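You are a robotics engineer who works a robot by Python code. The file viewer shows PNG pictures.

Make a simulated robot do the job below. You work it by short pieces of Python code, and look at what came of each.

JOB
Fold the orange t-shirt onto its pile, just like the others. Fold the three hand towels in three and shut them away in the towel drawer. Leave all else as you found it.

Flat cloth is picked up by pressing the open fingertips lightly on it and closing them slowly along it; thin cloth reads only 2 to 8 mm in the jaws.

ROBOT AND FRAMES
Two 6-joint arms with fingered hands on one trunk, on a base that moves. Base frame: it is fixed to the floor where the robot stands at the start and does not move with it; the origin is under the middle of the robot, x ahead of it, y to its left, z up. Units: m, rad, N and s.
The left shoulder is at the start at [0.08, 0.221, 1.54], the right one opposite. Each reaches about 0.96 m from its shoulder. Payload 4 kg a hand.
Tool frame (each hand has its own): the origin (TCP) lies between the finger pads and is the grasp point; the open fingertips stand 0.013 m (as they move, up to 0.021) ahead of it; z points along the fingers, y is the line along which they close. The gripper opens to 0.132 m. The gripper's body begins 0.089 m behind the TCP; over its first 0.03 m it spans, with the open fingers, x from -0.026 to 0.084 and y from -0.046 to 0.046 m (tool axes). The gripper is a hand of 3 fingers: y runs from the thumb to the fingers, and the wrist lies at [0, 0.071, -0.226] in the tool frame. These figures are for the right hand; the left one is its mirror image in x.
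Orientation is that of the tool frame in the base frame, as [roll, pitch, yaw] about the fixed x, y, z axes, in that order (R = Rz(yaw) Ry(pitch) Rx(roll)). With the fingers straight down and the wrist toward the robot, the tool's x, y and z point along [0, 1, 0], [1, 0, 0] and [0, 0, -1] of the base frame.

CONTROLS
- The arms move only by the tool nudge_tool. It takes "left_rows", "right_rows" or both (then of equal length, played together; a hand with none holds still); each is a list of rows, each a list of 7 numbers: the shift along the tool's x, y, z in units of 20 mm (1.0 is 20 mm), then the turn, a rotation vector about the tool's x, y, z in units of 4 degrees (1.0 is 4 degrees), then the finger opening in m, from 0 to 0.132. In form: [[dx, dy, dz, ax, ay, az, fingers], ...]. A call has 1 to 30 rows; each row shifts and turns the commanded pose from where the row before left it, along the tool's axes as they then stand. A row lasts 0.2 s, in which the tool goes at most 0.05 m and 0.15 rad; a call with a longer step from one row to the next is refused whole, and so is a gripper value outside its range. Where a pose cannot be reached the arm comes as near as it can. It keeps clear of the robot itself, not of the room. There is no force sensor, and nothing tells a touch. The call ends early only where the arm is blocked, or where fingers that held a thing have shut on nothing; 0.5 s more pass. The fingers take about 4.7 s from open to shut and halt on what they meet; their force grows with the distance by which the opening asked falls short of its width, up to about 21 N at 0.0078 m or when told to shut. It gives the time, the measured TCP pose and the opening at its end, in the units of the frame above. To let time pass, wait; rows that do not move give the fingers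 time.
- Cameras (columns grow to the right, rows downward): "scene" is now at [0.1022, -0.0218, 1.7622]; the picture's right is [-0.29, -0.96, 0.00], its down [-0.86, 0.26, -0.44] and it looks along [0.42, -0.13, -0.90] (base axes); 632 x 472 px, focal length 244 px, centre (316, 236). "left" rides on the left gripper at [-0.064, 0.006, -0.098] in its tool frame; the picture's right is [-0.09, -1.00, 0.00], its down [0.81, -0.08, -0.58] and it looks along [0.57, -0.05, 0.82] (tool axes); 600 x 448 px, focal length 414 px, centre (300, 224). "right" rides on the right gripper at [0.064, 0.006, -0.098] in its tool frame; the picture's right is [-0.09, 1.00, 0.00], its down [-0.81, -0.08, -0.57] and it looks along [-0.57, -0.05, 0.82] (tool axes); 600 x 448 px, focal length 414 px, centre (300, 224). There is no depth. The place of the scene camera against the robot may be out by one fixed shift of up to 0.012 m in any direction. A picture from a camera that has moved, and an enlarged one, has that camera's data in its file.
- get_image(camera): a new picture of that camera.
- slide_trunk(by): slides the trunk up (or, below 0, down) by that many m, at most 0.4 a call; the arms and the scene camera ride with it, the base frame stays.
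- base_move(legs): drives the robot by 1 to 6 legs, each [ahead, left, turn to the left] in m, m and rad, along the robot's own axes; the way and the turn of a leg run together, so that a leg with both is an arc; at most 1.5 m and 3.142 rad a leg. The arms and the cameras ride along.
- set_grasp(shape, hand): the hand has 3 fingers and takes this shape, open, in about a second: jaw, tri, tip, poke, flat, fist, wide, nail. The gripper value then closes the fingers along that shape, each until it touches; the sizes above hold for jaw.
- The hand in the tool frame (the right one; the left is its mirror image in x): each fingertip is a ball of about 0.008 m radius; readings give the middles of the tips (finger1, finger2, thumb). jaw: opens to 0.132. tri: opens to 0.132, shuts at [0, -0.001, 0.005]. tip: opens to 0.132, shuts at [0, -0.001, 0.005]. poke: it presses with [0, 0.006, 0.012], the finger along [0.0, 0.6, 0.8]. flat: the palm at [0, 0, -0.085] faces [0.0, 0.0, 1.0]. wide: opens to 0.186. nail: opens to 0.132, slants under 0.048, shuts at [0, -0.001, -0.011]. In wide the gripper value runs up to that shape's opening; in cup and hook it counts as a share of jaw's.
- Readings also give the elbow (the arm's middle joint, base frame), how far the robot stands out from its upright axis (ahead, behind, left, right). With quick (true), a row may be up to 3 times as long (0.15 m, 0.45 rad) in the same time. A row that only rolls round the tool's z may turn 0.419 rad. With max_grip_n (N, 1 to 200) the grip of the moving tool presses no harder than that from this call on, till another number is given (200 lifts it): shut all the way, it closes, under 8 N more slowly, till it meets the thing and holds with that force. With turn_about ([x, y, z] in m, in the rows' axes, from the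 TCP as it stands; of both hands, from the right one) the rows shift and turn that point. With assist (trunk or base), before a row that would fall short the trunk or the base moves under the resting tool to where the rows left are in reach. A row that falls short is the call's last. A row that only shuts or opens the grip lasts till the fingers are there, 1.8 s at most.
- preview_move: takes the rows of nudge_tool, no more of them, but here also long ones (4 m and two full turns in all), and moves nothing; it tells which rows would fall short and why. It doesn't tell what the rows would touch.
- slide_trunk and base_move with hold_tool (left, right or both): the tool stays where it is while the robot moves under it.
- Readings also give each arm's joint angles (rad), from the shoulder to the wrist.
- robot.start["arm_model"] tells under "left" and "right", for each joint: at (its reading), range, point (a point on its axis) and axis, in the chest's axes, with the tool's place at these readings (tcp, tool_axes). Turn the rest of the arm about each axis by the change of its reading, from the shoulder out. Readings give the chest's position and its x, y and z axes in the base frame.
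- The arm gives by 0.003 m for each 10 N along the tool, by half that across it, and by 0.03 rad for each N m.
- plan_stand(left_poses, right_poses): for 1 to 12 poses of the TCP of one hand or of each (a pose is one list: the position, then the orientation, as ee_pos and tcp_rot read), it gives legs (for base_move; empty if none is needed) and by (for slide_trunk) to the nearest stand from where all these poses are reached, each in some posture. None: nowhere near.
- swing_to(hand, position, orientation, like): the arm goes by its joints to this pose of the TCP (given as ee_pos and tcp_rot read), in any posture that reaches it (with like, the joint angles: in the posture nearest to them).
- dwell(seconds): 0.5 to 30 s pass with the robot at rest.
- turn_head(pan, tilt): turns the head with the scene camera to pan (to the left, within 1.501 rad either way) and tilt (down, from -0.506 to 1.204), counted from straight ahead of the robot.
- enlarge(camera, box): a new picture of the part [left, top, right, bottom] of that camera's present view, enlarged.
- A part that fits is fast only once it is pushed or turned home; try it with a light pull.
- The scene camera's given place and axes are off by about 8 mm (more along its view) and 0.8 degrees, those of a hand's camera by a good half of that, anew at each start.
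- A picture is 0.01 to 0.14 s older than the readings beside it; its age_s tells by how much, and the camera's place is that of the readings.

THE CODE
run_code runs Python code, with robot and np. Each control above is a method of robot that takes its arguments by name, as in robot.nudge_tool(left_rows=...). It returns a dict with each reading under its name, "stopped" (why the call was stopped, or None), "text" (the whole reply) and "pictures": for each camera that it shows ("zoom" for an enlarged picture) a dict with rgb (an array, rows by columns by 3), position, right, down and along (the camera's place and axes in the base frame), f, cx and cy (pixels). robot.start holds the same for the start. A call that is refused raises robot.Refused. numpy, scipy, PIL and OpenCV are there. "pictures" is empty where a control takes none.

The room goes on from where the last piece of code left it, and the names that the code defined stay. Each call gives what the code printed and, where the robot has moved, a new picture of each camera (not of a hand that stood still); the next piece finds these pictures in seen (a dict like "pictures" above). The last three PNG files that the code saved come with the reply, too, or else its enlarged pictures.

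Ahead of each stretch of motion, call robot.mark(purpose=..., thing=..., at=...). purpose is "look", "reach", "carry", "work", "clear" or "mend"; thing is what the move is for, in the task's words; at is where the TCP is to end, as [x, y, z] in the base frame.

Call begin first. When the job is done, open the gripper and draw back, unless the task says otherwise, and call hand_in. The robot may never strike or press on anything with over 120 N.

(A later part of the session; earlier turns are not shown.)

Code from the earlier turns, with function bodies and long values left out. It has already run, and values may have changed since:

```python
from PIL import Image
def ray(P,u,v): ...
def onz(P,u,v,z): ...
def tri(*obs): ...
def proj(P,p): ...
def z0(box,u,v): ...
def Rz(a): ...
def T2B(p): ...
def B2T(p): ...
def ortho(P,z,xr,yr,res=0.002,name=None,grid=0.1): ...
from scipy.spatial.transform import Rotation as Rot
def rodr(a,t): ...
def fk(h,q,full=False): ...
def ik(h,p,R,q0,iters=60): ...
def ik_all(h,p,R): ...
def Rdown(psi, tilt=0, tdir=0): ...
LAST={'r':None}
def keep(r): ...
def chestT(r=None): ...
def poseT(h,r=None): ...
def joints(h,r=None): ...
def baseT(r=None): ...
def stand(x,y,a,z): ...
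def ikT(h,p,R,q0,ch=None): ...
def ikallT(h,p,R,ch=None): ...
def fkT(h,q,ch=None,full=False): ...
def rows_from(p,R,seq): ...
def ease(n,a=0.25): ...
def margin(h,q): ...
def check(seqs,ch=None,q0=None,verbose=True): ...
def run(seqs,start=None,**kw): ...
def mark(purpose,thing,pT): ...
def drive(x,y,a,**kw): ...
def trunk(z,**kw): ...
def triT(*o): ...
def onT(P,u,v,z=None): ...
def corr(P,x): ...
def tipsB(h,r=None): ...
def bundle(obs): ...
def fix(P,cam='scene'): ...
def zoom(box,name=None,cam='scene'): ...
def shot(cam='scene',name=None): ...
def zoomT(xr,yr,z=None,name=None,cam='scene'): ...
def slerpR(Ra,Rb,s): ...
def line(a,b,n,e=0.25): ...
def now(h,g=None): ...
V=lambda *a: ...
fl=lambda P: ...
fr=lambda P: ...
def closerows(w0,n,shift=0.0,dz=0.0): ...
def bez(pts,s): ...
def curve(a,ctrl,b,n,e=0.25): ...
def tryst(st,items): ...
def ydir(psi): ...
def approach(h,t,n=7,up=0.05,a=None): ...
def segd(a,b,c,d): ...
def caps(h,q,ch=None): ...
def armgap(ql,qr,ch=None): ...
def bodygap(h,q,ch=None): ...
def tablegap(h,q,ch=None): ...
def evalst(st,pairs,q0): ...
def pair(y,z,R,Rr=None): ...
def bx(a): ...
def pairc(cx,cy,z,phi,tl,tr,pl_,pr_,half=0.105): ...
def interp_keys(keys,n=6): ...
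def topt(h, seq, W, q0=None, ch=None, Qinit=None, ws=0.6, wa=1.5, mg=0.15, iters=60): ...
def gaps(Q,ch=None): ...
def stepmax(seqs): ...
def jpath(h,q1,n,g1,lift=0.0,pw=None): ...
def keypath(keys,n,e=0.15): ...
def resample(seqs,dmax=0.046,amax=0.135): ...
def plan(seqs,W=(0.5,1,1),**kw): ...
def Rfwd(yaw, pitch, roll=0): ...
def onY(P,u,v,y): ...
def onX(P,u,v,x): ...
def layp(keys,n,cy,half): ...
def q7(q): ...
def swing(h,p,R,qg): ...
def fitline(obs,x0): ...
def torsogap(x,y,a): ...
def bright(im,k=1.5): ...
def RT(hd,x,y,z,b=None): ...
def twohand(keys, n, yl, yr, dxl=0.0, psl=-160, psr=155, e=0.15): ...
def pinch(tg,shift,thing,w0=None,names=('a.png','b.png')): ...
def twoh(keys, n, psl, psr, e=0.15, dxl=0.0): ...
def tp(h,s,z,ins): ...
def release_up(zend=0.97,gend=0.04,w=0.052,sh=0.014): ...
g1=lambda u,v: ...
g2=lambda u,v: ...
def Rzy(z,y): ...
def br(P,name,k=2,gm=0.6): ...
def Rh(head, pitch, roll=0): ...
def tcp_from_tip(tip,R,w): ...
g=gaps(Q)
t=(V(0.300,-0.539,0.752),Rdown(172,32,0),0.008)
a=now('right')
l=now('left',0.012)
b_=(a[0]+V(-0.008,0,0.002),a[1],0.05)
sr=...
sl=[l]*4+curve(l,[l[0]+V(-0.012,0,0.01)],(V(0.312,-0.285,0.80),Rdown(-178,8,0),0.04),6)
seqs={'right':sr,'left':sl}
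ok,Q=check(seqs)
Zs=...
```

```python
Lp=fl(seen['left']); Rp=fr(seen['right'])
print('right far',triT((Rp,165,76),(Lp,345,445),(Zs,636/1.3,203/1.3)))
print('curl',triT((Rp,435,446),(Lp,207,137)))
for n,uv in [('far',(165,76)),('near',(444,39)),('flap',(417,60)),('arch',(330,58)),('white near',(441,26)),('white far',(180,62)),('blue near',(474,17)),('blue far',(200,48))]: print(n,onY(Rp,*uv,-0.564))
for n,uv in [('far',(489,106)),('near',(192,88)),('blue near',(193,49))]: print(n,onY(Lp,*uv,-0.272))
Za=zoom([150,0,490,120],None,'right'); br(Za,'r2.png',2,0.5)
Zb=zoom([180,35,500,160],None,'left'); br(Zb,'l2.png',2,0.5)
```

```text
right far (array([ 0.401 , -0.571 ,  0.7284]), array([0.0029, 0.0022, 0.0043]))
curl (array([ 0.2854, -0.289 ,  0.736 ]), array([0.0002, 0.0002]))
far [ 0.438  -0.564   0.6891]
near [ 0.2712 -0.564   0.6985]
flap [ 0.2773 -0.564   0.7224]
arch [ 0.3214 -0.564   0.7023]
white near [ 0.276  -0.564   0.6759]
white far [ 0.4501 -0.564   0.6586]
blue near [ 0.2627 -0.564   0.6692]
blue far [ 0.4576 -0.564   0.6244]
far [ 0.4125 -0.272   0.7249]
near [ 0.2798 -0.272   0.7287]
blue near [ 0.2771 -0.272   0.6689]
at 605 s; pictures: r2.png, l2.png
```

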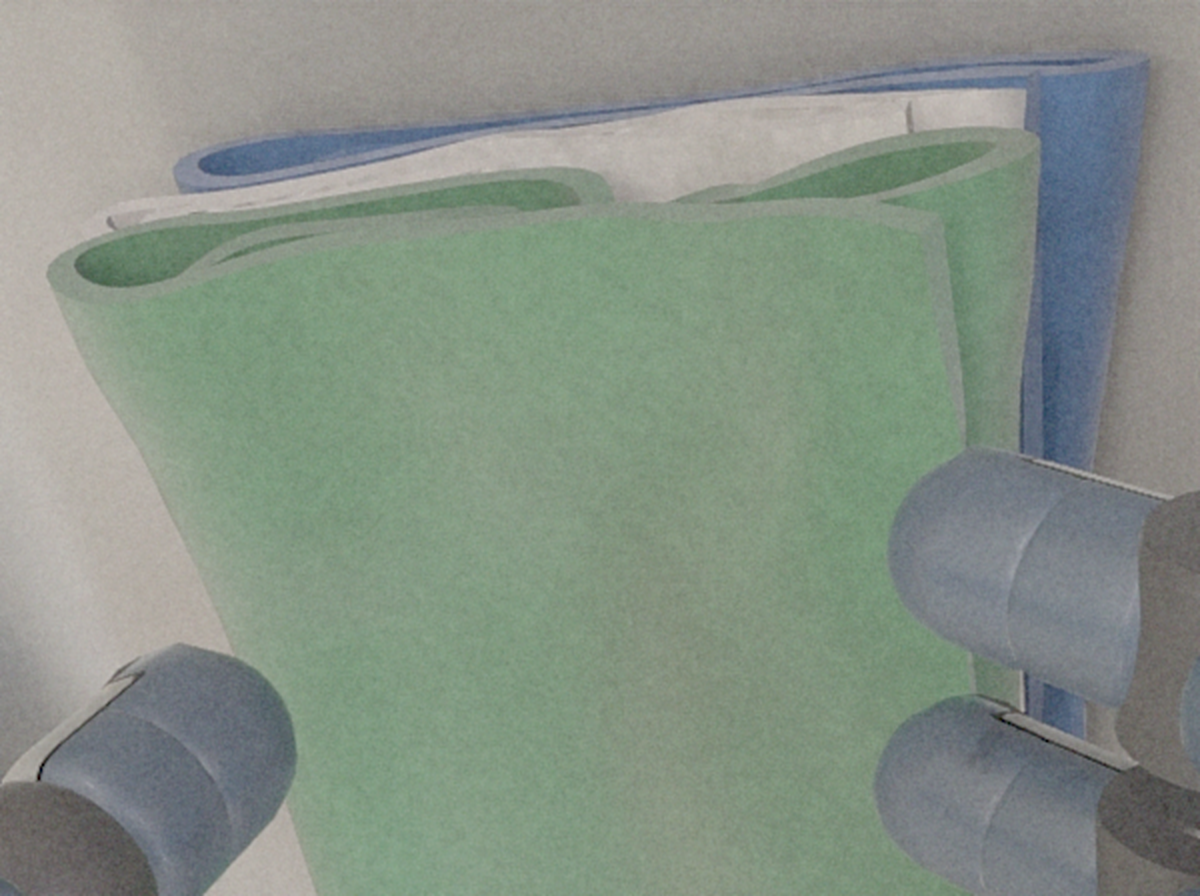

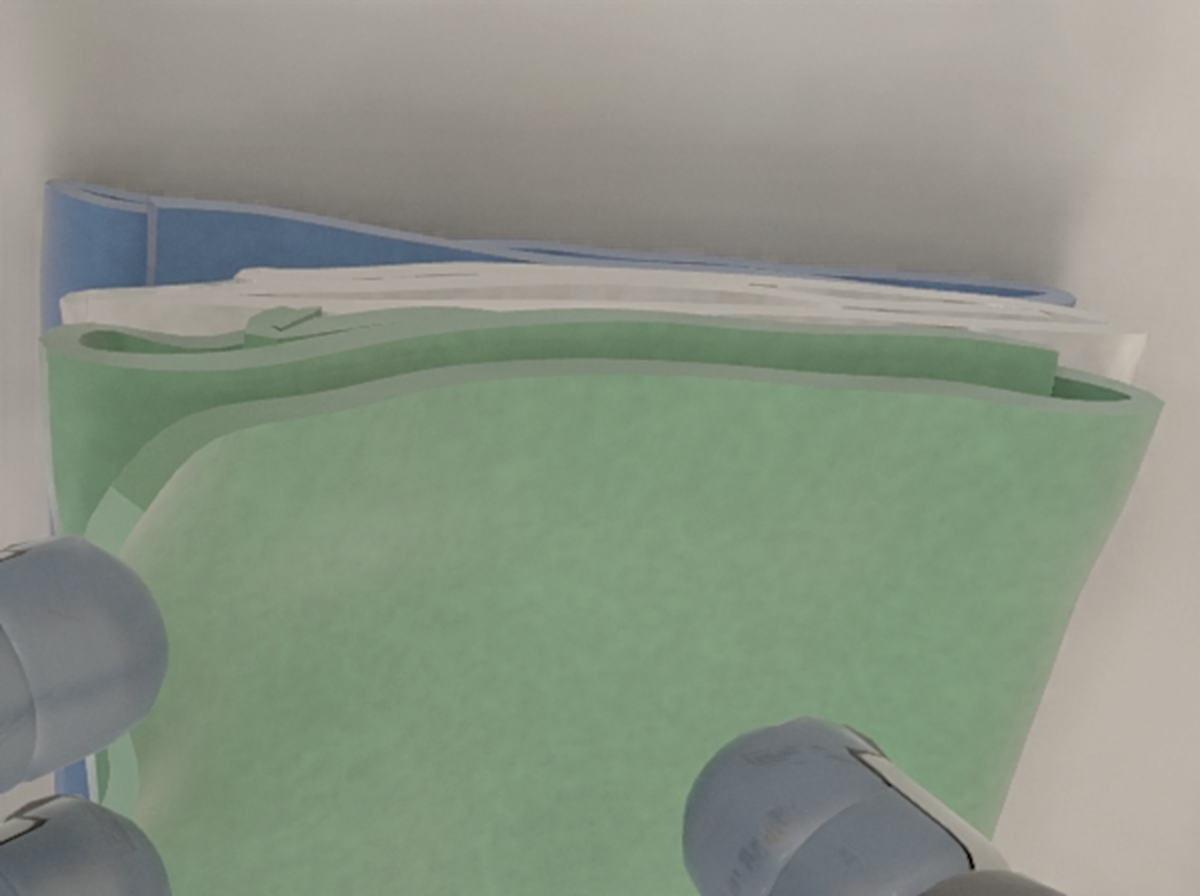

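```python
Zh=zoom([295,312,372,356],'z.png')
print(Zh['rgb'].shape)
q0={h:joints(h) for h in ('left','right')}; print(q0)
for st in [(-0.24,-0.30,0,1.35),(-0.24,-0.34,0,1.35),(-0.26,-0.34,0,1.32),(-0.22,-0.30,0,1.35),(-0.24,-0.355,0,1.33)]:
  for tl_ in (48,55):
    ch=stand(*st); R=Rdown(180,tl_,0)
    seq=line((V(0.16,-0.47,0.88),Rdown(172,30,0),0),(V(0.105,-0.406,0.735),R,0),8)+line((V(0.105,-0.406,0.735),R,0),(V(0.1445,-0.406,0.698),R,0),3)+line((V(0.1445,-0.406,0.698),R,0),(V(0.4745,-0.406,0.698),R,0),14)
    ok,Q=check({'right':seq},ch,q0,verbose=False); q=Q['right']
    print(st,tl_,ok,'j6min %.2f'%np.abs(q[:,4]).min(),'step %.2f'%np.abs(np.diff(q,axis=0)).max(),'marg',np.round(np.min([margin('right',x) for x in q],0),2),'body %.3f'%min(bodygap('right',x,ch) for x in q))
```

```text
(472, 632, 3)
{'left': array([-0.562, -0.243,  2.026, -0.48 , -1.08 , -2.482]), 'right': array([-0.213, -0.564,  2.142, -0.574, -0.557, -2.428])}
(-0.24, -0.3, 0, 1.35) 48 True j6min 0.52 step 0.25 marg [0.69 0.48 0.24 0.22 0.8  0.83] body 0.000
(-0.24, -0.3, 0, 1.35) 55 True j6min 0.67 step 0.28 marg [0.61 0.47 0.24 0.08 0.66 0.85] body -0.005
(-0.24, -0.34, 0, 1.35) 48 True j6min 0.59 step 0.18 marg [0.59 0.56 0.27 0.32 0.72 0.98] body -0.004
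(-0.24, -0.34, 0, 1.35) 55 False j6min 0.78 step 0.32 marg [0.53 0.55 0.18 0.17 0.6  1.  ] body -0.009
(-0.26, -0.34, 0, 1.32) 48 True j6min 0.51 step 0.19 marg [0.71 0.58 0.22 0.41 0.84 0.81] body 0.010
(-0.26, -0.34, 0, 1.32) 55 True j6min 0.68 step 0.22 marg [0.65 0.58 0.22 0.22 0.73 0.83] body 0.005
(-0.22, -0.3, 0, 1.35) 48 True j6min 0.52 step 0.23 marg [0.53 0.44 0.22 0.28 0.66 0.94] body -0.019
(-0.22, -0.3, 0, 1.35) 55 True j6min 0.71 step 0.27 marg [0.44 0.43 0.22 0.13 0.52 0.96] body -0.023
(-0.24, -0.355, 0, 1.33) 48 True j6min 0.56 step 0.16 marg [0.57 0.58 0.23 0.46 0.7  0.95] body -0.004
(-0.24, -0.355, 0, 1.33) 55 True j6min 0.74 step 0.19 marg [0.51 0.57 0.23 0.27 0.6  0.96] body -0.012
at 605 s; pictures: z.png
```

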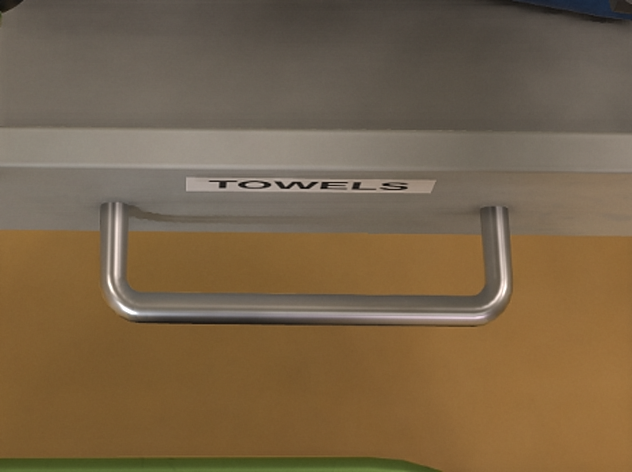

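```python
print(baseT(),chestT(),poseT('right')[0],poseT('left')[0])
P=shot('scene','s.png')
```

```text
[-0.1135 -0.355   0.3229] (array([-0.1152, -0.3558,  1.351 ]), array([[ 1.    , -0.0067,  0.0007],
       [ 0.0067,  1.    , -0.0002],
       [-0.0007,  0.0002,  1.    ]])) [ 0.2917 -0.5487  0.8005] [ 0.3114 -0.2852  0.7997]
at 605 s; pictures: s.png
```

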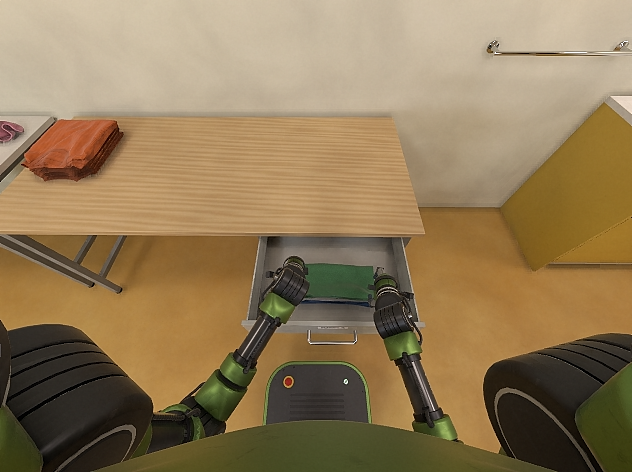

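```python
Zh=zoom([290,300,380,368],'h.png','scene')
print(Zh['rgb'].shape)
print(LAST['r']['text'][:1500])
```

```text
(472, 632, 3)
time_s: 604.5
left_ee_pos: [0.3697, -0.204, 0.7997]
left_tcp_rot: [-2.997, -0.007, -1.305]
left_gripper_width: 0.0396
left_shape: jaw
left_fingertips: [[-0.0121, 0.0283, 0.0055], [0.0115, 0.0281, 0.0051], [0.0001, -0.0294, 0.0038]]
left_joint angles: [-0.562, -0.243, 0.0, 2.026, -0.48, -1.08, -2.482]
left_elbow: [-0.055, -0.123, 0.978]
right_ee_pos: [0.4125, -0.4647, 0.8005]
right_tcp_rot: [-2.725, 0.059, -1.468]
right_gripper_width: 0.0496
right_shape: jaw
right_fingertips: [[0.0115, 0.0325, 0.0059], [-0.0124, 0.0332, 0.0045], [-0.0003, -0.0339, 0.0033]]
right_joint angles: [-0.213, -0.564, 0.0, 2.142, -0.574, -0.557, -2.428]
right_elbow: [-0.049, -0.642, 1.014]
left joints allow a turn about the tool's z of: [0.349, -1.396]
right joints allow a turn about the tool's z of: [2.094, 0.0]
trunk travel left (down, up): [-0.604, 0.236]
robot x, y, heading: [-0.0268, -0.3717, 0.243]
stands out: [0.49, 0.29, 0.32, 0.32]
chest position: [-0.0283, -0.3729, 1.351]
chest axes: [[0.9704, 0.2417, -0.0007], [-0.2417, 0.9704, 0.0002], [0.0007, 0.0, 1.0]]
head pan, tilt: [0.0, 0.998]
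at 605 s; pictures: h.png
```

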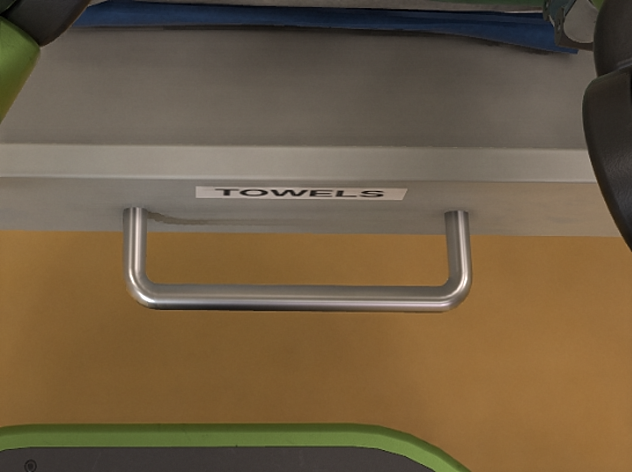

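```python
for uv in [(300,297),(160,296),(440,299),(134,210),(457,213),(134,260),(459,260)]:
    print(uv,onT(Zh,*uv,0.7017))
print('panel top front',onT(Zh,300,179,0.77),onT(Zh,300,147,0.77))
print(joints('right'),joints('left'))
```

```text
(300, 297) [ 0.1314 -0.4057  0.7017]
(160, 296) [ 0.1315 -0.3381  0.7017]
(440, 299) [ 0.1309 -0.4732  0.7017]
(134, 210) [ 0.171  -0.3247  0.7017]
(457, 213) [ 0.1705 -0.4846  0.7017]
(134, 260) [ 0.1477 -0.3252  0.7017]
(459, 260) [ 0.1486 -0.4838  0.7017]
panel top front [ 0.1709 -0.4031  0.77  ] [ 0.1852 -0.4036  0.77  ]
[-0.213 -0.564  2.142 -0.574 -0.557 -2.428] [-0.562 -0.243  2.026 -0.48  -1.08  -2.482]
at 605 s; pictures: none, as the robot has not moved
```

```python
def plan_close(bx,by,cz,tilt,verbose=False):
    b=baseT(); d=V(bx-b[0],by-b[1],cz-chestT()[0][2])
    Rg=Rdown(180,tilt,0)
    pA=V(0.15,-0.47,0.885)-d      # before the base moves
    s1=curve(now('right'),[V(0.29,-0.545,0.87)],(pA,Rg,0.045),7)
    ok1,Q1=check({'right':s1},verbose=verbose)
    g1=gaps(Q1)
    ch=stand(bx-0.006,by,0,cz)
    a=(pA+d,Rg,0.045); pre=(V(0.10,-0.406,0.733),Rg,0.045); gr=(V(0.14,-0.406,0.698),Rg,0.045); en=(V(0.478,-0.406,0.698),Rg,0.0)
    s2=curve(a,[V(0.085,-0.43,0.83)],pre,8)+line(pre,gr,4)+line(gr,en,14)
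    ok2,Q2=check({'right':s2},ch=ch,q0={'right':Q1['right'][-1]},verbose=verbose)
    q=Q2['right']
    mm=np.min([margin('right',x) for x in q],0)
    return ok1,ok2,g1,round(float(min(bodygap('right',x,ch) for x in q)),3),np.round(mm,2),round(float(np.abs(q[:,4]).min()),2),round(float(np.abs(np.diff(q,axis=0)).max()),2)
for bx in (-0.24,-0.26,-0.28):
  for by in (-0.355,-0.30,-0.26):
    for cz in (1.351,1.32,1.29):
        r=plan_close(bx,by,cz,48)
        if r[1]: print(bx,by,cz,r)
```

```text
-0.24 -0.355 1.351 (True, True, {'arm': 0.085, 'body': 0.021, 'table': 0.262}, -0.007, array([0.57, 0.5 , 0.27, 0.28, 0.7 , 1.46]), 0.62, 0.16)
-0.24 -0.355 1.32 (True, True, {'arm': 0.081, 'body': 0.021, 'table': 0.262}, -0.007, array([0.57, 0.49, 0.29, 0.48, 0.71, 1.35]), 0.54, 0.13)
-0.24 -0.355 1.29 (True, True, {'arm': 0.079, 'body': 0.021, 'table': 0.263}, -0.008, array([0.57, 0.49, 0.21, 0.66, 0.71, 1.24]), 0.47, 0.13)
-0.24 -0.3 1.351 (True, True, {'arm': 0.139, 'body': 0.021, 'table': 0.261}, -0.001, array([0.69, 0.39, 0.35, 0.19, 0.81, 1.59]), 0.52, 0.18)
-0.24 -0.3 1.32 (True, True, {'arm': 0.135, 'body': 0.021, 'table': 0.261}, -0.001, array([0.69, 0.37, 0.25, 0.33, 0.82, 1.43]), 0.44, 0.18)
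-0.24 -0.3 1.29 (True, True, {'arm': 0.134, 'body': 0.021, 'table': 0.262}, -0.002, array([0.69, 0.36, 0.16, 0.51, 0.83, 1.28]), 0.37, 0.18)
-0.24 -0.26 1.351 (True, True, {'arm': 0.145, 'body': 0.012, 'table': 0.261}, 0.014, array([0.87, 0.33, 0.34, 0.05, 0.95, 1.87]), 0.19, 0.21)
-0.24 -0.26 1.32 (True, True, {'arm': 0.145, 'body': 0.012, 'table': 0.261}, 0.013, array([0.87, 0.31, 0.24, 0.16, 0.97, 1.59]), 0.16, 0.22)
-0.24 -0.26 1.29 (True, True, {'arm': 0.145, 'body': 0.012, 'table': 0.262}, 0.013, array([0.87, 0.28, 0.15, 0.32, 0.99, 1.11]), 0.17, 0.39)
-0.26 -0.355 1.32 (True, True, {'arm': 0.079, 'body': 0.021, 'table': 0.262}, 0.007, array([0.68, 0.53, 0.31, 0.4 , 0.81, 1.31]), 0.54, 0.14)
-0.26 -0.355 1.29 (True, True, {'arm': 0.079, 'body': 0.021, 'table': 0.263}, 0.007, array([0.68, 0.52, 0.22, 0.58, 0.82, 1.19]), 0.47, 0.12)
-0.26 -0.3 1.351 (True, True, {'arm': 0.137, 'body': 0.021, 'table': 0.261}, 0.019, array([0.83, 0.43, 0.18, 0.09, 0.94, 1.54]), 0.46, 0.23)
-0.26 -0.3 1.32 (True, True, {'arm': 0.134, 'body': 0.021, 'table': 0.261}, 0.018, array([0.83, 0.42, 0.27, 0.26, 0.95, 1.35]), 0.44, 0.15)
-0.26 -0.3 1.29 (True, True, {'arm': 0.134, 'body': 0.021, 'table': 0.262}, 0.018, array([0.83, 0.4 , 0.18, 0.43, 0.96, 1.17]), 0.37, 0.17)
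-0.26 -0.26 1.351 (True, True, {'arm': 0.145, 'body': 0.01, 'table': 0.261}, 0.015, array([1.04, 0.38, 0.36, 0.  , 1.1 , 1.89]), 0.15, 0.17)
-0.26 -0.26 1.32 (True, True, {'arm': 0.145, 'body': 0.01, 'table': 0.261}, 0.015, array([1.04, 0.36, 0.26, 0.11, 1.13, 1.31]), 0.13, 0.33)
-0.26 -0.26 1.29 (True, True, {'arm': 0.145, 'body': 0.01, 'table': 0.262}, 0.015, array([1.04, 0.33, 0.17, 0.25, 1.15, 0.79]), 0.17, 0.54)
-0.28 -0.355 1.32 (True, True, {'arm': 0.079, 'body': 0.021, 'table': 0.262}, 0.016, array([0.78, 0.56, 0.18, 0.25, 0.91, 1.26]), 0.54, 0.23)
-0.28 -0.355 1.29 (True, True, {'arm': 0.08, 'body': 0.021, 'table': 0.262}, 0.016, array([0.78, 0.56, 0.25, 0.49, 0.91, 1.13]), 0.47, 0.13)
-0.28 -0.3 1.32 (True, True, {'arm': 0.134, 'body': 0.021, 'table': 0.261}, 0.028, array([0.95, 0.46, 0.29, 0.19, 1.06, 1.25]), 0.4, 0.16)
-0.28 -0.3 1.29 (True, True, {'arm': 0.135, 'body': 0.021, 'table': 0.262}, 0.028, array([0.95, 0.45, 0.2 , 0.35, 1.08, 1.04]), 0.37, 0.2)
-0.28 -0.26 1.32 (True, True, {'arm': 0.145, 'body': 0.009, 'table': 0.261}, 0.013, array([1.17, 0.41, 0.28, 0.06, 1.24, 0.97]), 0.13, 0.53)
-0.28 -0.26 1.29 (True, True, {'arm': 0.145, 'body': 0.009, 'table': 0.262}, 0.013, array([1.17, 0.39, 0.19, 0.18, 1.27, 0.54]), 0.18, 0.59)
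at 605 s; pictures: none, as the robot has not moved
```

```python
bx,by,cz=-0.265,-0.32,1.32
print(plan_close(bx,by,cz,48,True))
b=baseT(); d=V(bx-b[0],by-b[1],cz-chestT()[0][2])
Rg=Rdown(180,48,0)
pA=V(0.14,-0.46,0.875)-d
n=8
sR=curve(now('right'),[V(0.29,-0.545,0.88)],(pA,Rg,0.05),n)
for pl,Rl in [(V(0.33,-0.15,0.97),Rdown(-178,25,0)),(V(0.31,-0.16,0.96),Rdown(-178,15,0)),(V(0.30,-0.14,0.96),Rdown(-178,20,0))]:
    sL=curve(now('left'),[V(0.31,-0.28,0.92)],(pl,Rl,0.085),n)
    S={'left':sL,'right':sR}
    ok,Q=check(S); print(ok,gaps(Q),stepmax(S),Q['left'][-1])
print(pA)
```

```text
right n 7 ikerr 0.0000 maxstep 0.18 margins [1.35 0.48 0.27 1.46 1.47 0.59] min|j6| 0.46
right n 26 ikerr 0.0000 maxstep 0.13 margins [0.8  0.46 0.29 0.3  0.92 1.32] min|j6| 0.47
(True, True, {'arm': 0.114, 'body': 0.021, 'table': 0.261}, 0.018, array([0.8 , 0.46, 0.29, 0.3 , 0.92, 1.32]), 0.47, 0.13)
left n 8 ikerr 0.0040 maxstep 0.12 margins [1.3  0.8  0.05 2.37 0.85 0.  ] min|j6| 1.03
right n 8 ikerr 0.0000 maxstep 0.18 margins [1.26 0.47 0.29 1.38 1.39 0.58] min|j6| 0.46
False {'arm': 0.146, 'body': 0.013, 'table': 0.22} [0.0353 0.067 ] [-0.0963 -0.3554  2.514  -0.121  -1.0312 -3.002 ]
left n 8 ikerr 0.0000 maxstep 0.11 margins [1.31 0.87 0.05 2.39 0.73 0.  ] min|j6| 1.11
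right n 8 ikerr 0.0000 maxstep 0.18 margins [1.26 0.47 0.29 1.38 1.39 0.58] min|j6| 0.46
True {'arm': 0.147, 'body': 0.017, 'table': 0.218} [0.0331 0.067 ] [-0.1356 -0.2863  2.5139 -0.1337 -1.2771 -3.0017]
left n 8 ikerr 0.0188 maxstep 0.13 margins [1.31 0.75 0.01 2.38 0.81 0.  ] min|j6| 1.10
right n 8 ikerr 0.0000 maxstep 0.18 margins [1.26 0.47 0.29 1.38 1.39 0.58] min|j6| 0.46
False {'arm': 0.147, 'body': 0.009, 'table': 0.219} [0.0354 0.067 ] [-0.052  -0.3973  2.5529 -0.0691 -1.1117 -3.002 ]
[ 0.2915 -0.495   0.906 ]
at 605 s; pictures: none, as the robot has not moved
```

```python
for pl in [V(0.38,-0.17,0.93),V(0.36,-0.19,0.91)]:
  for psi in (-165,-178,168):
    for tl in (15,28):
        Rl=Rdown(psi,tl,0)
        sL=curve(now('left'),[V(0.315,-0.28,0.89)],(pl,Rl,0.085),n)
        S={'left':sL,'right':sR}
        ok,Q=check(S,verbose=False); print(pl,psi,tl,ok,gaps(Q),np.round(np.min([margin('left',q) for q in Q['left']],0),2))
```

```text
[ 0.38 -0.17  0.93] -165 15 True {'arm': 0.146, 'body': 0.021, 'table': 0.218} [1.31 0.92 0.29 2.38 0.75 0.28]
[ 0.38 -0.17  0.93] -165 28 True {'arm': 0.146, 'body': 0.021, 'table': 0.219} [1.3  0.87 0.26 2.32 0.89 0.43]
[ 0.38 -0.17  0.93] -178 15 True {'arm': 0.147, 'body': 0.021, 'table': 0.217} [1.31 0.92 0.28 2.39 0.8  0.01]
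[ 0.38 -0.17  0.93] -178 28 True {'arm': 0.146, 'body': 0.019, 'table': 0.218} [1.3  0.86 0.25 2.36 0.91 0.09]
[ 0.38 -0.17  0.93] 168 15 False {'arm': 0.148, 'body': 0.021, 'table': 0.216} [1.31 0.91 0.28 2.4  0.8  0.  ]
[ 0.38 -0.17  0.93] 168 28 False {'arm': 0.147, 'body': 0.014, 'table': 0.218} [1.31 0.85 0.25 2.38 0.92 0.  ]
[ 0.36 -0.19  0.91] -165 15 True {'arm': 0.146, 'body': 0.021, 'table': 0.217} [1.31 0.92 0.3  2.37 0.77 0.38]
[ 0.36 -0.19  0.91] -165 28 True {'arm': 0.145, 'body': 0.021, 'table': 0.218} [1.3  0.82 0.28 2.27 0.89 0.53]
[ 0.36 -0.19  0.91] -178 15 True {'arm': 0.147, 'body': 0.021, 'table': 0.217} [1.31 0.92 0.28 2.39 0.83 0.1 ]
[ 0.36 -0.19  0.91] -178 28 True {'arm': 0.146, 'body': 0.021, 'table': 0.218} [1.3  0.8  0.27 2.34 0.92 0.23]
[ 0.36 -0.19  0.91] 168 15 False {'arm': 0.147, 'body': 0.021, 'table': 0.216} [1.31 0.91 0.28 2.4  0.87 0.  ]
[ 0.36 -0.19  0.91] 168 28 False {'arm': 0.146, 'body': 0.02, 'table': 0.217} [1.31 0.8  0.26 2.38 0.93 0.  ]
at 605 s; pictures: none, as the robot has not moved
```

```python
pl=V(0.37,-0.18,0.93); Rl=Rdown(-165,22,0)
sL=curve(now('left'),[V(0.315,-0.28,0.89)],(pl,Rl,0.085),n)
S={'left':sL,'right':sR}
ok,Q=check(S); print(ok,gaps(Q),stepmax(S))
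pv=robot.preview_move(left_rows=rows_from(*poseT('left'),sL),right_rows=rows_from(*poseT('right'),sR)); print(pv['text'][:200])
if ok and pv['text'].startswith('every row'):
    mark('clear','hand towels',pA)
    r=run(S)
    if not r['stopped']:
        mark('reach','towel drawer',pA+d)
        drive(bx,by,0)
        trunk(cz)
        print(poseT('right')[0],poseT('left')[0])
```

```text
left n 8 ikerr 0.0000 maxstep 0.07 margins [1.31 0.91 0.25 2.35 0.84 0.39] min|j6| 1.10
right n 8 ikerr 0.0000 maxstep 0.18 margins [1.26 0.47 0.29 1.38 1.39 0.58] min|j6| 0.46
True {'arm': 0.146, 'body': 0.021, 'table': 0.218} [0.0286 0.067 ]
every row is in reach
left fingertips at the last pose, as now bent (base frame): [[0.375, -0.09, 0.914], [0.387, -0.111, 0.917], [0.427, -0.074, 0.937]]
right fingertips at the last pose, as now bent
left at [ 0.3692 -0.1797  0.93  ] err mm [-0.8  0.3  0. ] rot 0.003 w 0.0854 t 606.7
right at [ 0.2914 -0.4951  0.9064] err mm [-0.2 -0.1  0.4] rot 0.007 w 0.0496 t 606.7
base [-0.2665 -0.3167 -0.1928] [0.55, 0.29, 0.31, 0.42]
chest [-0.1816, -0.3741, 1.3201]
[ 0.1413 -0.4635  0.8764] [ 0.2215 -0.1493  0.8998]
at 610 s; pictures: scene, right, left
```

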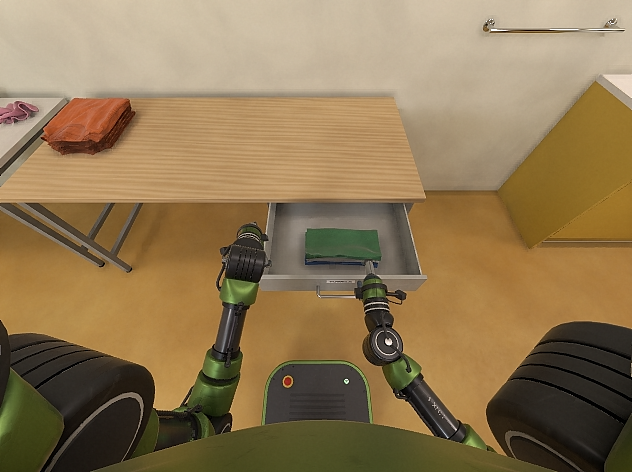

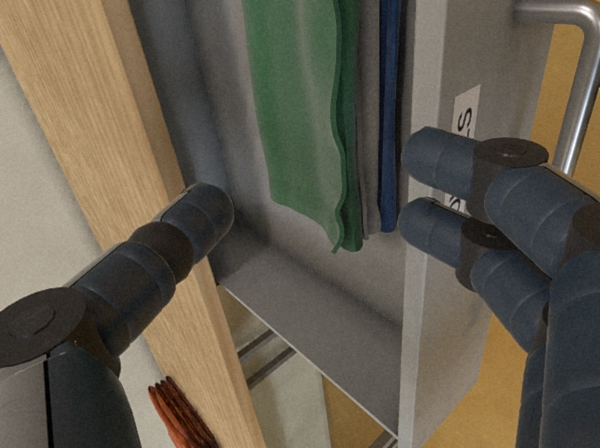

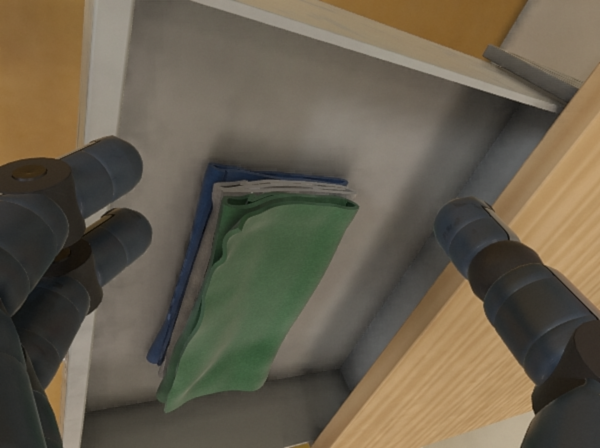

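```python
PR=fr(seen['right'])
for uv in [(590,75),(578,120),(568,165)]:
    print('bar',uv,onT(PR,*uv,0.7017))
print('leg',onT(PR,540,12,0.7017),onT(PR,517,12,0.7017))
Zs=zoom([290,215,400,310],'h2.png','scene')
print(Zs['rgb'].shape)
```

```text
bar (590, 75) [ 0.1308 -0.4571  0.7017]
bar (578, 120) [ 0.1305 -0.4342  0.7017]
bar (568, 165) [ 0.1291 -0.4084  0.7017]
leg [ 0.1602 -0.4842  0.7017] [ 0.1716 -0.4838  0.7017]
(472, 632, 3)
at 610 s; pictures: h2.png
```

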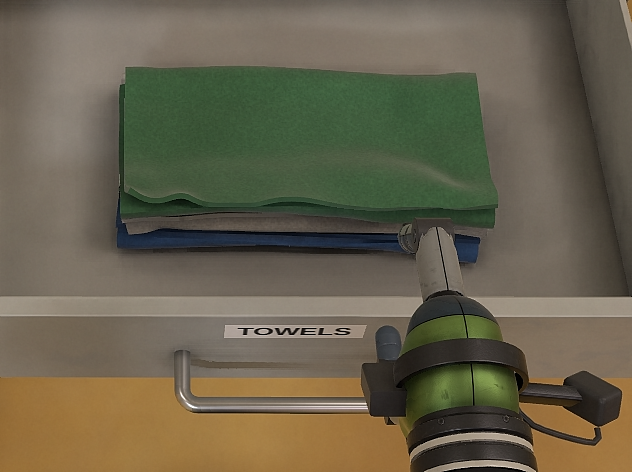

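```python
print(onT(Zs,280,405,0.7017),onT(Zs,182,352,0.7017))
for z in (0.69,0.7017,0.71):
    print(z,onT(Zs,280,405,z)[0],onT(Zh,300,297,z)[0],onT(PR,578,120,z)[0])
xb=0.131
gr=(V(xb+0.005,-0.406,0.698),Rg,0.04); pre=(gr[0]-0.05*Rg[:,2],Rg,0.04)
print(pre[0],Rg)
s=curve(now('right'),[V(0.075,-0.42,0.82),V(0.075,-0.406,0.753)],gr,12)
for p,R,g in s: print(p,round(g,3), 'thumb',p+R@V(0,-0.009-g/2,0.004))
ok,Q=check({'right':s}); print(gaps(Q),stepmax({'right':s}))
print(robot.preview_move(right_rows=rows_from(*poseT('right'),s))['text'][:300])
```

```text
[ 0.13   -0.3947  0.7017] [ 0.1703 -0.3245  0.7017]
0.69 0.1340204951561467 0.13334075341541732 0.13373081166292905
0.7017 0.1300121724979679 0.1314334899601085 0.13047803254863286
0.71 0.12716866155242224 0.13008047400463302 0.12817050548464493
[ 0.0988 -0.406   0.7315] [[-0.     -0.6691  0.7431]
 [-1.      0.      0.    ]
 [-0.     -0.7431 -0.6691]]
[ 0.1365 -0.4604  0.8723] 0.049 thumb [ 0.162  -0.4607  0.8947]
[ 0.1272 -0.4541  0.8633] 0.049 thumb [ 0.1524 -0.4543  0.8855]
[ 0.1144 -0.4447  0.8484] 0.048 thumb [ 0.1393 -0.445   0.8702]
[ 0.1034 -0.4357  0.8315] 0.047 thumb [ 0.128  -0.4359  0.8529]
[ 0.0953 -0.4274  0.8127] 0.046 thumb [ 0.1196 -0.4276  0.8338]
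[ 0.0912 -0.4201  0.7922] 0.045 thumb [ 0.1151 -0.4203  0.8129]
[ 0.092  -0.4143  0.7709] 0.044 thumb [ 0.1156 -0.4144  0.7913]
[ 0.0978 -0.4102  0.75  ] 0.043 thumb [ 0.1211 -0.4103  0.77  ]
[ 0.1079 -0.4076  0.7305] 0.042 thumb [ 0.1309 -0.4077  0.7501]
[ 0.121  -0.4064  0.7132] 0.041 thumb [ 0.1436 -0.4064  0.7324]
[ 0.1309 -0.406   0.7028] 0.04 thumb [ 0.1534 -0.406   0.7218]
[ 0.136 -0.406  0.698] 0.04 thumb [ 0.1584 -0.406   0.7169]
right n 12 ikerr 0.0000 maxstep 0.12 margins [0.76 0.46 0.31 1.03 0.89 1.38] min|j6| 0.65
{'arm': 0.212, 'body': 0.012, 'table': 0.423} [0.0221 0.0011]
every row is in reach
right fingertips at the last pose, as now bent (base frame): [[0.213, -0.378, 0.669], [0.207, -0.355, 0.67], [0.252, -0.356, 0.72]]
at 610 s; pictures: scene
```

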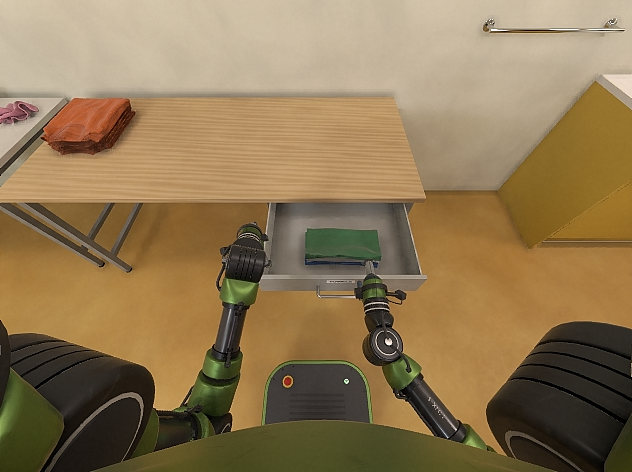

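```python
gr=(V(0.1345,-0.406,0.698),Rg,0.036)
s=curve(now('right'),[V(0.075,-0.42,0.82),V(0.075,-0.406,0.752)],gr,11)
mark('reach','towel drawer handle',gr[0])
r=run({'right':s})
```

```text
right at [ 0.1341 -0.4056  0.697 ] err mm [-0.4  0.4 -1. ] rot 0.003 w 0.0376 t 612.4
at 612 s; pictures: scene, right
```

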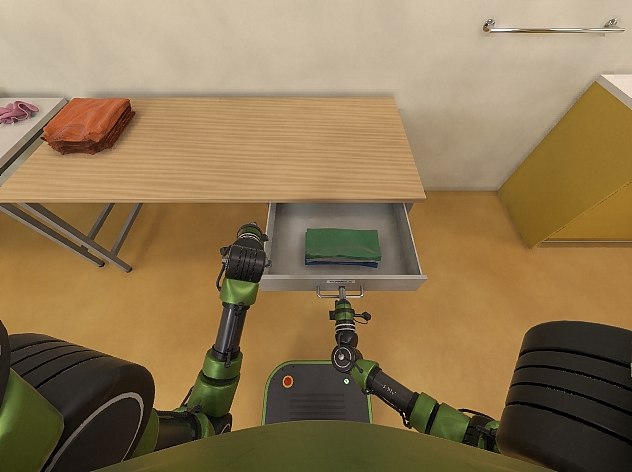

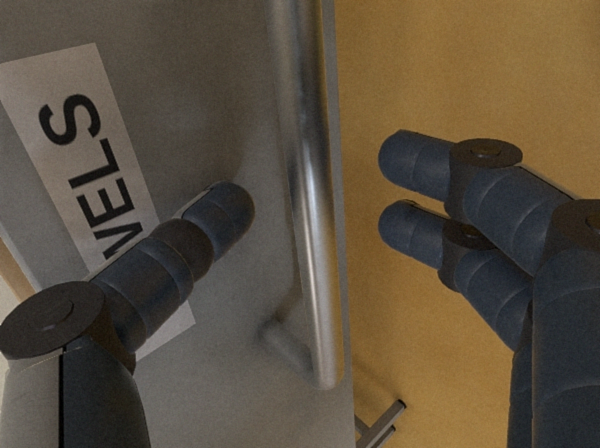

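```python
PR2=fr(seen['right'])
def ray(P,u,v):
    a=onT(P,u,v,0.60); b=onT(P,u,v,0.72); return a,b
# bar: intersect the two hand-camera planes
for z in (0.69,0.695,0.70,0.705):
    print(z,onT(PR2,311,200,z),onT(PR,578,120,z)[0],onT(Zs,280,405,z)[0])
Z1=zoom([385,185,445,230],'z1.png','scene')
Z2=zoom([470,20,600,130],'z2.png','left')
```

```text
Traceback (most recent call last):
  File "code4", line 5, in onz
    o,d=ray(P,u,v); return o+d*(z-o[2])/d[2]
        ~~~^^^^^^^
  File "code237", line 3, in ray
    a=onT(P,u,v,0.60); b=onT(P,u,v,0.72); return a,b
  File "code11", line 5, in onT
    def onT(P,u,v,z=None): return B2T(onz(P,u,v,ZT if z is None else z))
                                      ~~~^^^^^^^^^^^^^^^^^^^^^^^^^^^^^^
  File "code4", line 5, in onz
    o,d=ray(P,u,v); return o+d*(z-o[2])/d[2]
        ~~~^^^^^^^
RecursionError: maximum recursion depth exceeded
at 612 s; pictures: none, as the robot has not moved
```

```python
print(PR2.keys())
def ray(P,u,v):
    d=np.array(P['along'])+np.array(P['right'])*(u-P['cx'])/P['f']+np.array(P['down'])*(v-P['cy'])/P['f']
    return np.array(P['position']),d/np.linalg.norm(d)
print('test (was 0.1308 -0.4571)',onT(PR,590,75,0.7017))
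for z in (0.69,0.695,0.70,0.705):
    print(z,onT(PR2,311,200,z),onT(PR,578,120,z)[0],onT(Zs,280,405,z)[0])
Z1=zoom([385,185,445,230],'z1.png','scene')
Z2=zoom([470,20,600,130],'z2.png','left')
```

```text
dict_keys(['position', 'right', 'down', 'along', 'f', 'cx', 'cy', 'age_s', 'rgb'])
test (was 0.1308 -0.4571) [ 0.1308 -0.4571  0.7017]
0.69 [ 0.1442 -0.4014  0.69  ] 0.13373081166292905 0.1340204951561467
0.695 [ 0.1383 -0.4062  0.695 ] 0.132340735118358 0.13230753675521562
0.7 [ 0.1323 -0.411   0.7   ] 0.130950658573787 0.1305945783542845
0.705 [ 0.1264 -0.4158  0.705 ] 0.12956058202921597 0.12888161995335334
at 612 s; pictures: z1.png, z2.png
```

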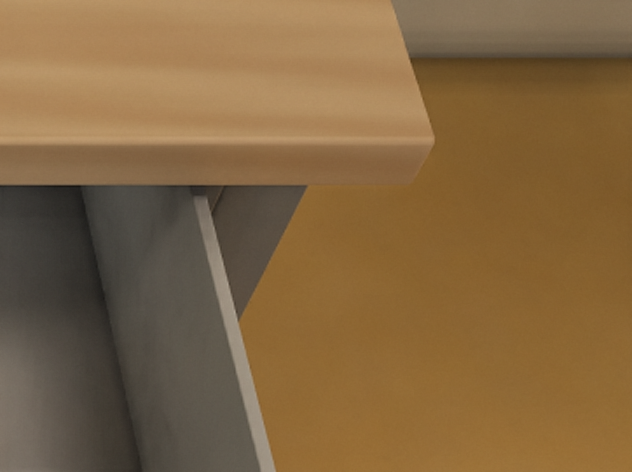

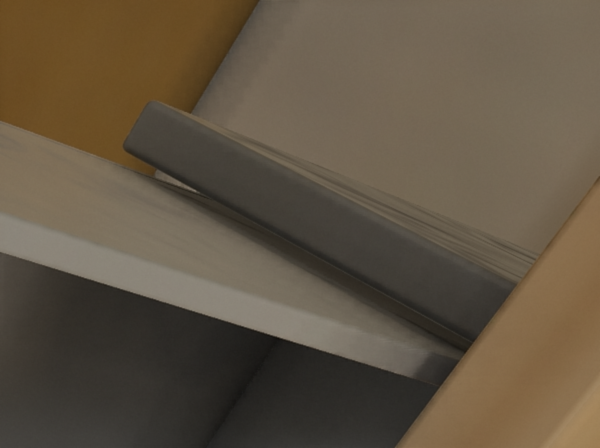

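```python
print('table edge top',onT(Z1,200,140,0.80),'under',onT(Z1,200,185,0.768))
for x in (0.50,0.51,0.52,0.53,0.54,0.55):
    a=onX(Z1,305,187,x); b=onX(Z1,240,318,x); c=onX(Z2,160,103,x); e=onX(Z2,518,283,x)
    print(x,a,b,c,e,'mid y',round((a[1]+b[1]+c[1]+e[1])/4,4))
print('panel: front/back top edge',onT(Zs,300,316,0.762),onT(Zs,300,298,0.762))
```

```text
table edge top [ 0.5054 -0.6752  0.8   ] under [ 0.51   -0.6857  0.768 ]
0.5 [ 0.5    -0.722   0.7783] [ 0.5    -0.7228  0.6942] [ 0.5    -0.1049  0.6813] [ 0.5    -0.1044  0.7795] mid y -0.4135
0.51 [ 0.51   -0.7281  0.7666] [ 0.51   -0.7289  0.6813] [ 0.51   -0.1055  0.6724] [ 0.51   -0.105   0.7735] mid y -0.4169
0.52 [ 0.52   -0.7342  0.7549] [ 0.52   -0.735   0.6683] [ 0.52   -0.1061  0.6634] [ 0.52   -0.1056  0.7675] mid y -0.4202
0.53 [ 0.53   -0.7403  0.7432] [ 0.53   -0.7411  0.6553] [ 0.53   -0.1068  0.6545] [ 0.53   -0.1062  0.7615] mid y -0.4236
0.54 [ 0.54   -0.7464  0.7315] [ 0.54   -0.7473  0.6423] [ 0.54   -0.1074  0.6456] [ 0.54   -0.1068  0.7554] mid y -0.427
0.55 [ 0.55   -0.7525  0.7198] [ 0.55   -0.7534  0.6293] [ 0.55   -0.108   0.6366] [ 0.55   -0.1074  0.7494] mid y -0.4303
panel: front/back top edge [ 0.1729 -0.4064  0.762 ] [ 0.1864 -0.4072  0.762 ]
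at 612 s; pictures: none, as the robot has not moved
```

```python
mark('work','towel drawer',V(0.4725,-0.406,0.698))
r=keep(robot.nudge_tool(right_rows=[[0,0,0,0,0,0,0.0]],max_grip_n=20)); print(r['right_gripper_width'],r['stopped'],poseT('right')[0])
a=(V(0.1345,-0.406,0.698),Rg,0.0); m=(V(0.4605,-0.406,0.698),Rg,0.0); en=(V(0.4725,-0.406,0.698),Rg,0.0)
s=line(a,m,15)+line(m,en,3)
ok,Q=check({'right':s}); print(gaps(Q),stepmax({'right':s}))
pv=robot.preview_move(right_rows=rows_from(*poseT('right'),s)); print(pv['text'][:200])
if ok and pv['text'].startswith('every row') and r['right_gripper_width']>0.005:
    r=run({'right':s})
```

```text
0.0002 None [ 0.1351 -0.4061  0.6941]
right n 18 ikerr 0.0000 maxstep 0.10 margins [0.99 0.72 0.66 0.34 1.09 1.91] min|j6| 0.48
{'arm': 0.185, 'body': 0.03, 'table': 0.086} [0.0265 0.0038]
every row is in reach
right fingertips at the last pose, as now bent (base frame): [[0.558, -0.294, 0.698], [0.552, -0.271, 0.699], [0.556, -0.282, 0.705]]
at 615 s; pictures: scene, right
```

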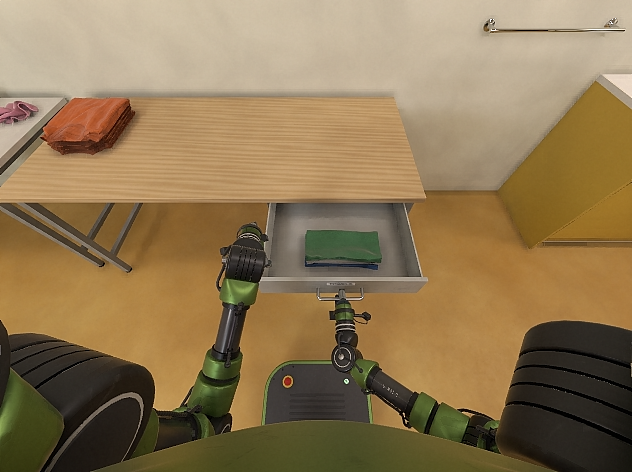

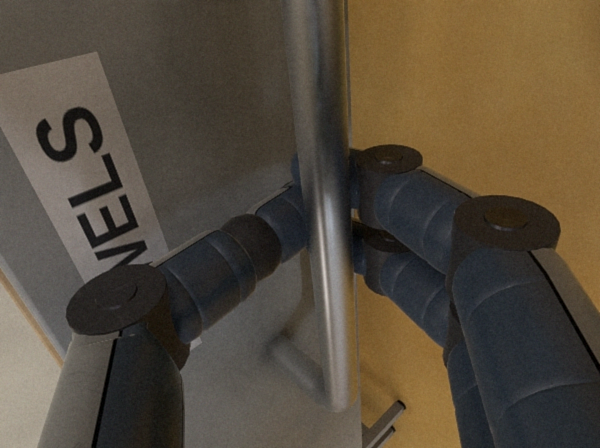

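```python
PR3=fr(seen['right'])
print('bar now',onT(PR3,322,190,0.701),' before',onT(PR2,311,200,0.701))
print('leg end now',onT(PR3,280,345,0.701),' before',onT(PR2,275,330,0.701))
Z3=zoom([290,215,400,310],'h3.png','scene')
p,R=poseT('right'); print(p,Rot.from_matrix(Rg.T@R).as_rotvec(),LAST['r']['right_fingertips'])
```

```text
bar now [ 0.1241 -0.4196  0.701 ]  before [ 0.1311 -0.4119  0.701 ]
leg end now [ 0.158  -0.3317  0.701 ]  before [ 0.1636 -0.3331  0.701 ]
[ 0.1351 -0.4061  0.6941] [-0.0032  0.0018 -0.0011] [[0.0118, 0.0023, 0.0041], [-0.0122, 0.0024, 0.0027], [-0.0003, -0.0045, 0.0003]]
at 615 s; pictures: h3.png
```

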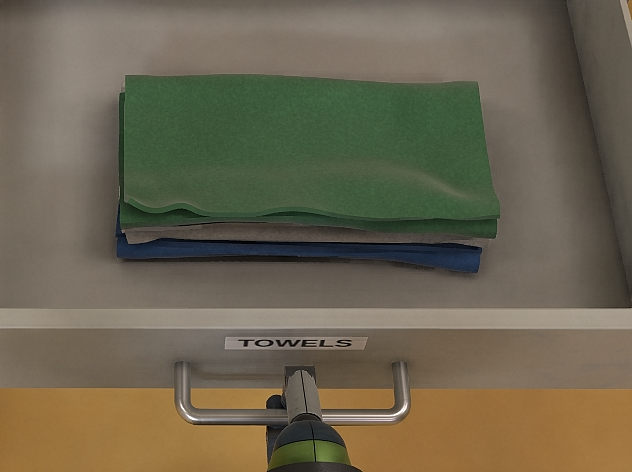

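```python
print(onT(Z3,230,415,0.701))
a=(V(0.135,-0.406,0.696),Rg,0.0); m=(V(0.469,-0.406,0.696),Rg,0.0); en=(V(0.481,-0.406,0.696),Rg,0.0)
s=line(a,m,16)+line(m,en,3)
ok,Q=check({'right':s}); print(gaps(Q),stepmax({'right':s}))
pv=robot.preview_move(right_rows=rows_from(*poseT('right'),s)); print(pv['text'][:60])
if ok and pv['text'].startswith('every row'):
    mark('work','towel drawer',en[0])
    r=run({'right':s}); print(r['right_fingertips'])
```

```text
[ 0.1235 -0.3586  0.701 ]
right n 19 ikerr 0.0000 maxstep 0.11 margins [0.99 0.72 0.58 0.29 1.09 1.92] min|j6| 0.48
{'arm': 0.186, 'body': 0.03, 'table': 0.078} [0.0254 0.0038]
every row is in reach
right fingertips at the last pose, as 
STOPPED: stopped in row 8 (right hand): the held thing left the tool; the commanded pose is now the measured one
time_s: 617.6
left_ee_pos: [0.2505, -0.0926, 0.8989]
left_tcp_rot: [-2.77, -0.096, -1.097]
left_gripper_width: 0.0856
left_shape: jaw
left_fingertips: [[-0.0118, 0.0507, 0.005], [0.0117, 0.0498, 0.0048], [-0.0009, -0.0515, 0.0044]]
left_joint angles: [-0.251, -0.234, 0.0, 2.323, -0.431, -1.098, -2.606]
left_elbow: [-0.206, -0.14, 0.947]
right_ee_pos: [0.3643, -0.329, 0.6962]
right_tcp_rot: [-2.299, 0.006, -1.332]
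right_gripper_width: 0.0
right_shape: jaw
right_fingertips: [[0.0123, 0.0052, 0.0059], [-0.0124, 0.0052, 0.0049], [-0.0002, -0.0065, 0.0022]]
right_joint angles: [-0.504, -0.178, 0.0, 1.407, -2.077, -0.581, -0.963]
right_elbow: [-0.075, -0.589, 0.944]
right joints allow a turn about the tool's z of: [5.236, -0.349]
trunk travel left (down, up): [-0.573, 0.267]
robot x, y, heading: [-0.1844, -0.3705, 0.234]
stands out: [0.56, 0.29, 0.31, 0.32]
chest position: [-0.1808, -0.3735, 1.3201]
chest axes: [[0.9722, 0.2341, -0.0014], [-0.2341, 0.9722, -0.0001], [0.0013, 0.0004, 1.0]]
head pan, tilt: [0.0, 0.998]
stopped in row 8 (right hand): the held thing left the tool; the commanded pose is now the measured one
right at [ 0.2767 -0.4054  0.6962] err mm [-204.3    0.6    0.2] rot 0.008 w 0.0 t 617.6
[[0.0123, 0.0052, 0.0059], [-0.0124, 0.0052, 0.0049], [-0.0002, -0.0065, 0.0022]]
at 618 s; pictures: scene, right
```

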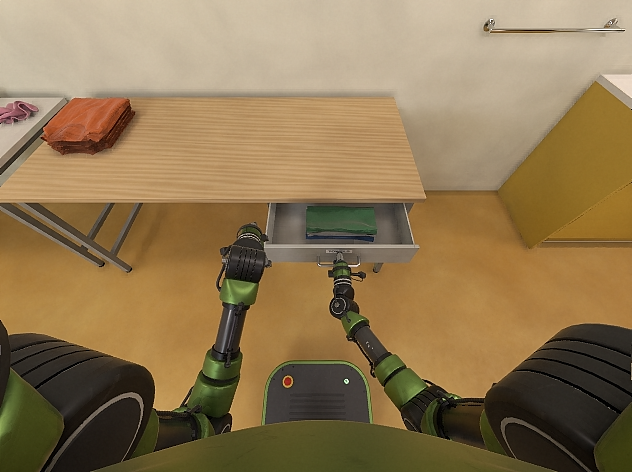

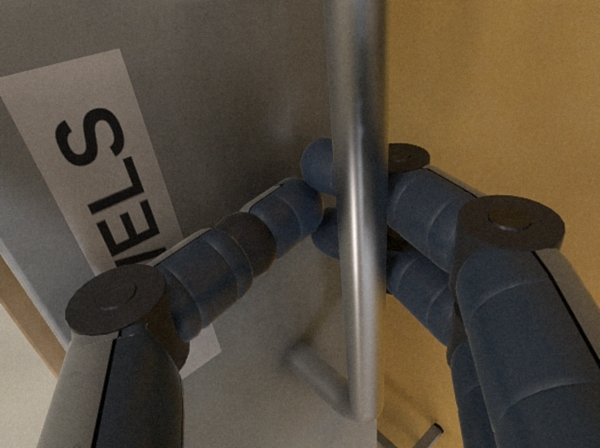

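```python
PR4=fr(seen['right'])
p,R=poseT('right'); bar=onT(PR4,359,190,0.701); print('bar now',bar,'offset',p[0]-bar[0])
print('leg end',onT(PR4,293,355,0.701))
Z4=zoom([285,185,395,280],'h4.png','scene')
Image.fromarray(shot('left')['rgb']).save('l4.png')
```

```text
bar now [ 0.2552 -0.4223  0.701 ] offset 0.02153809235739601
leg end [ 0.2952 -0.3259  0.701 ]
at 618 s; pictures: h4.png, l4.png
```

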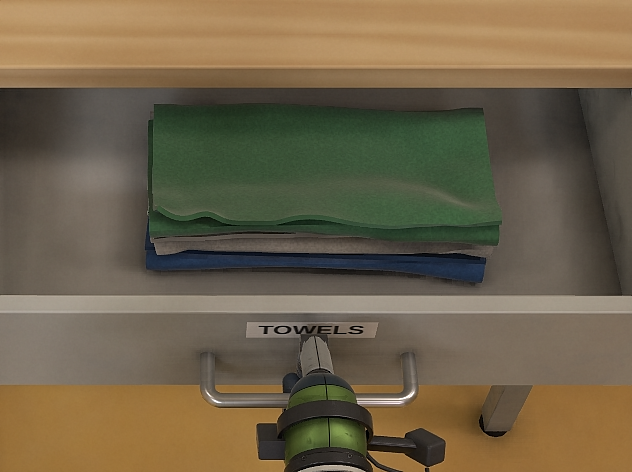

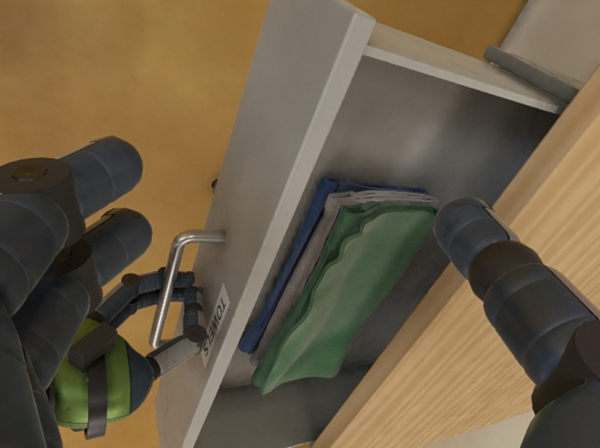

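```python
a=(V(0.2767,-0.4055,0.696),Rg,0.0); m=(V(0.479,-0.406,0.696),Rg,0.0); en=(V(0.491,-0.406,0.696),Rg,0.0)
s=line(a,m,11)+line(m,en,3)
ok,Q=check({'right':s}); print(gaps(Q),stepmax({'right':s}))
pv=robot.preview_move(right_rows=rows_from(*poseT('right'),s)); print(pv['text'][:60])
if ok and pv['text'].startswith('every row'):
    mark('work','towel drawer',en[0])
    r=run({'right':s}); print(r['right_fingertips'])
```

```text
right n 14 ikerr 0.0000 maxstep 0.12 margins [1.38 1.   0.47 0.24 1.41 2.03] min|j6| 0.48
{'arm': 0.186, 'body': 0.034, 'table': 0.068} [0.0223 0.0078]
every row is in reach
right fingertips at the last pose, as 
right at [ 0.4888 -0.4062  0.6928] err mm [-2.2 -0.2 -3.2] rot 0.004 w 0.0 t 621.1
[[0.0116, 0.0027, 0.0042], [-0.0122, 0.0028, 0.0039], [0.0003, -0.0028, -0.0005]]
at 621 s; pictures: scene, right
```

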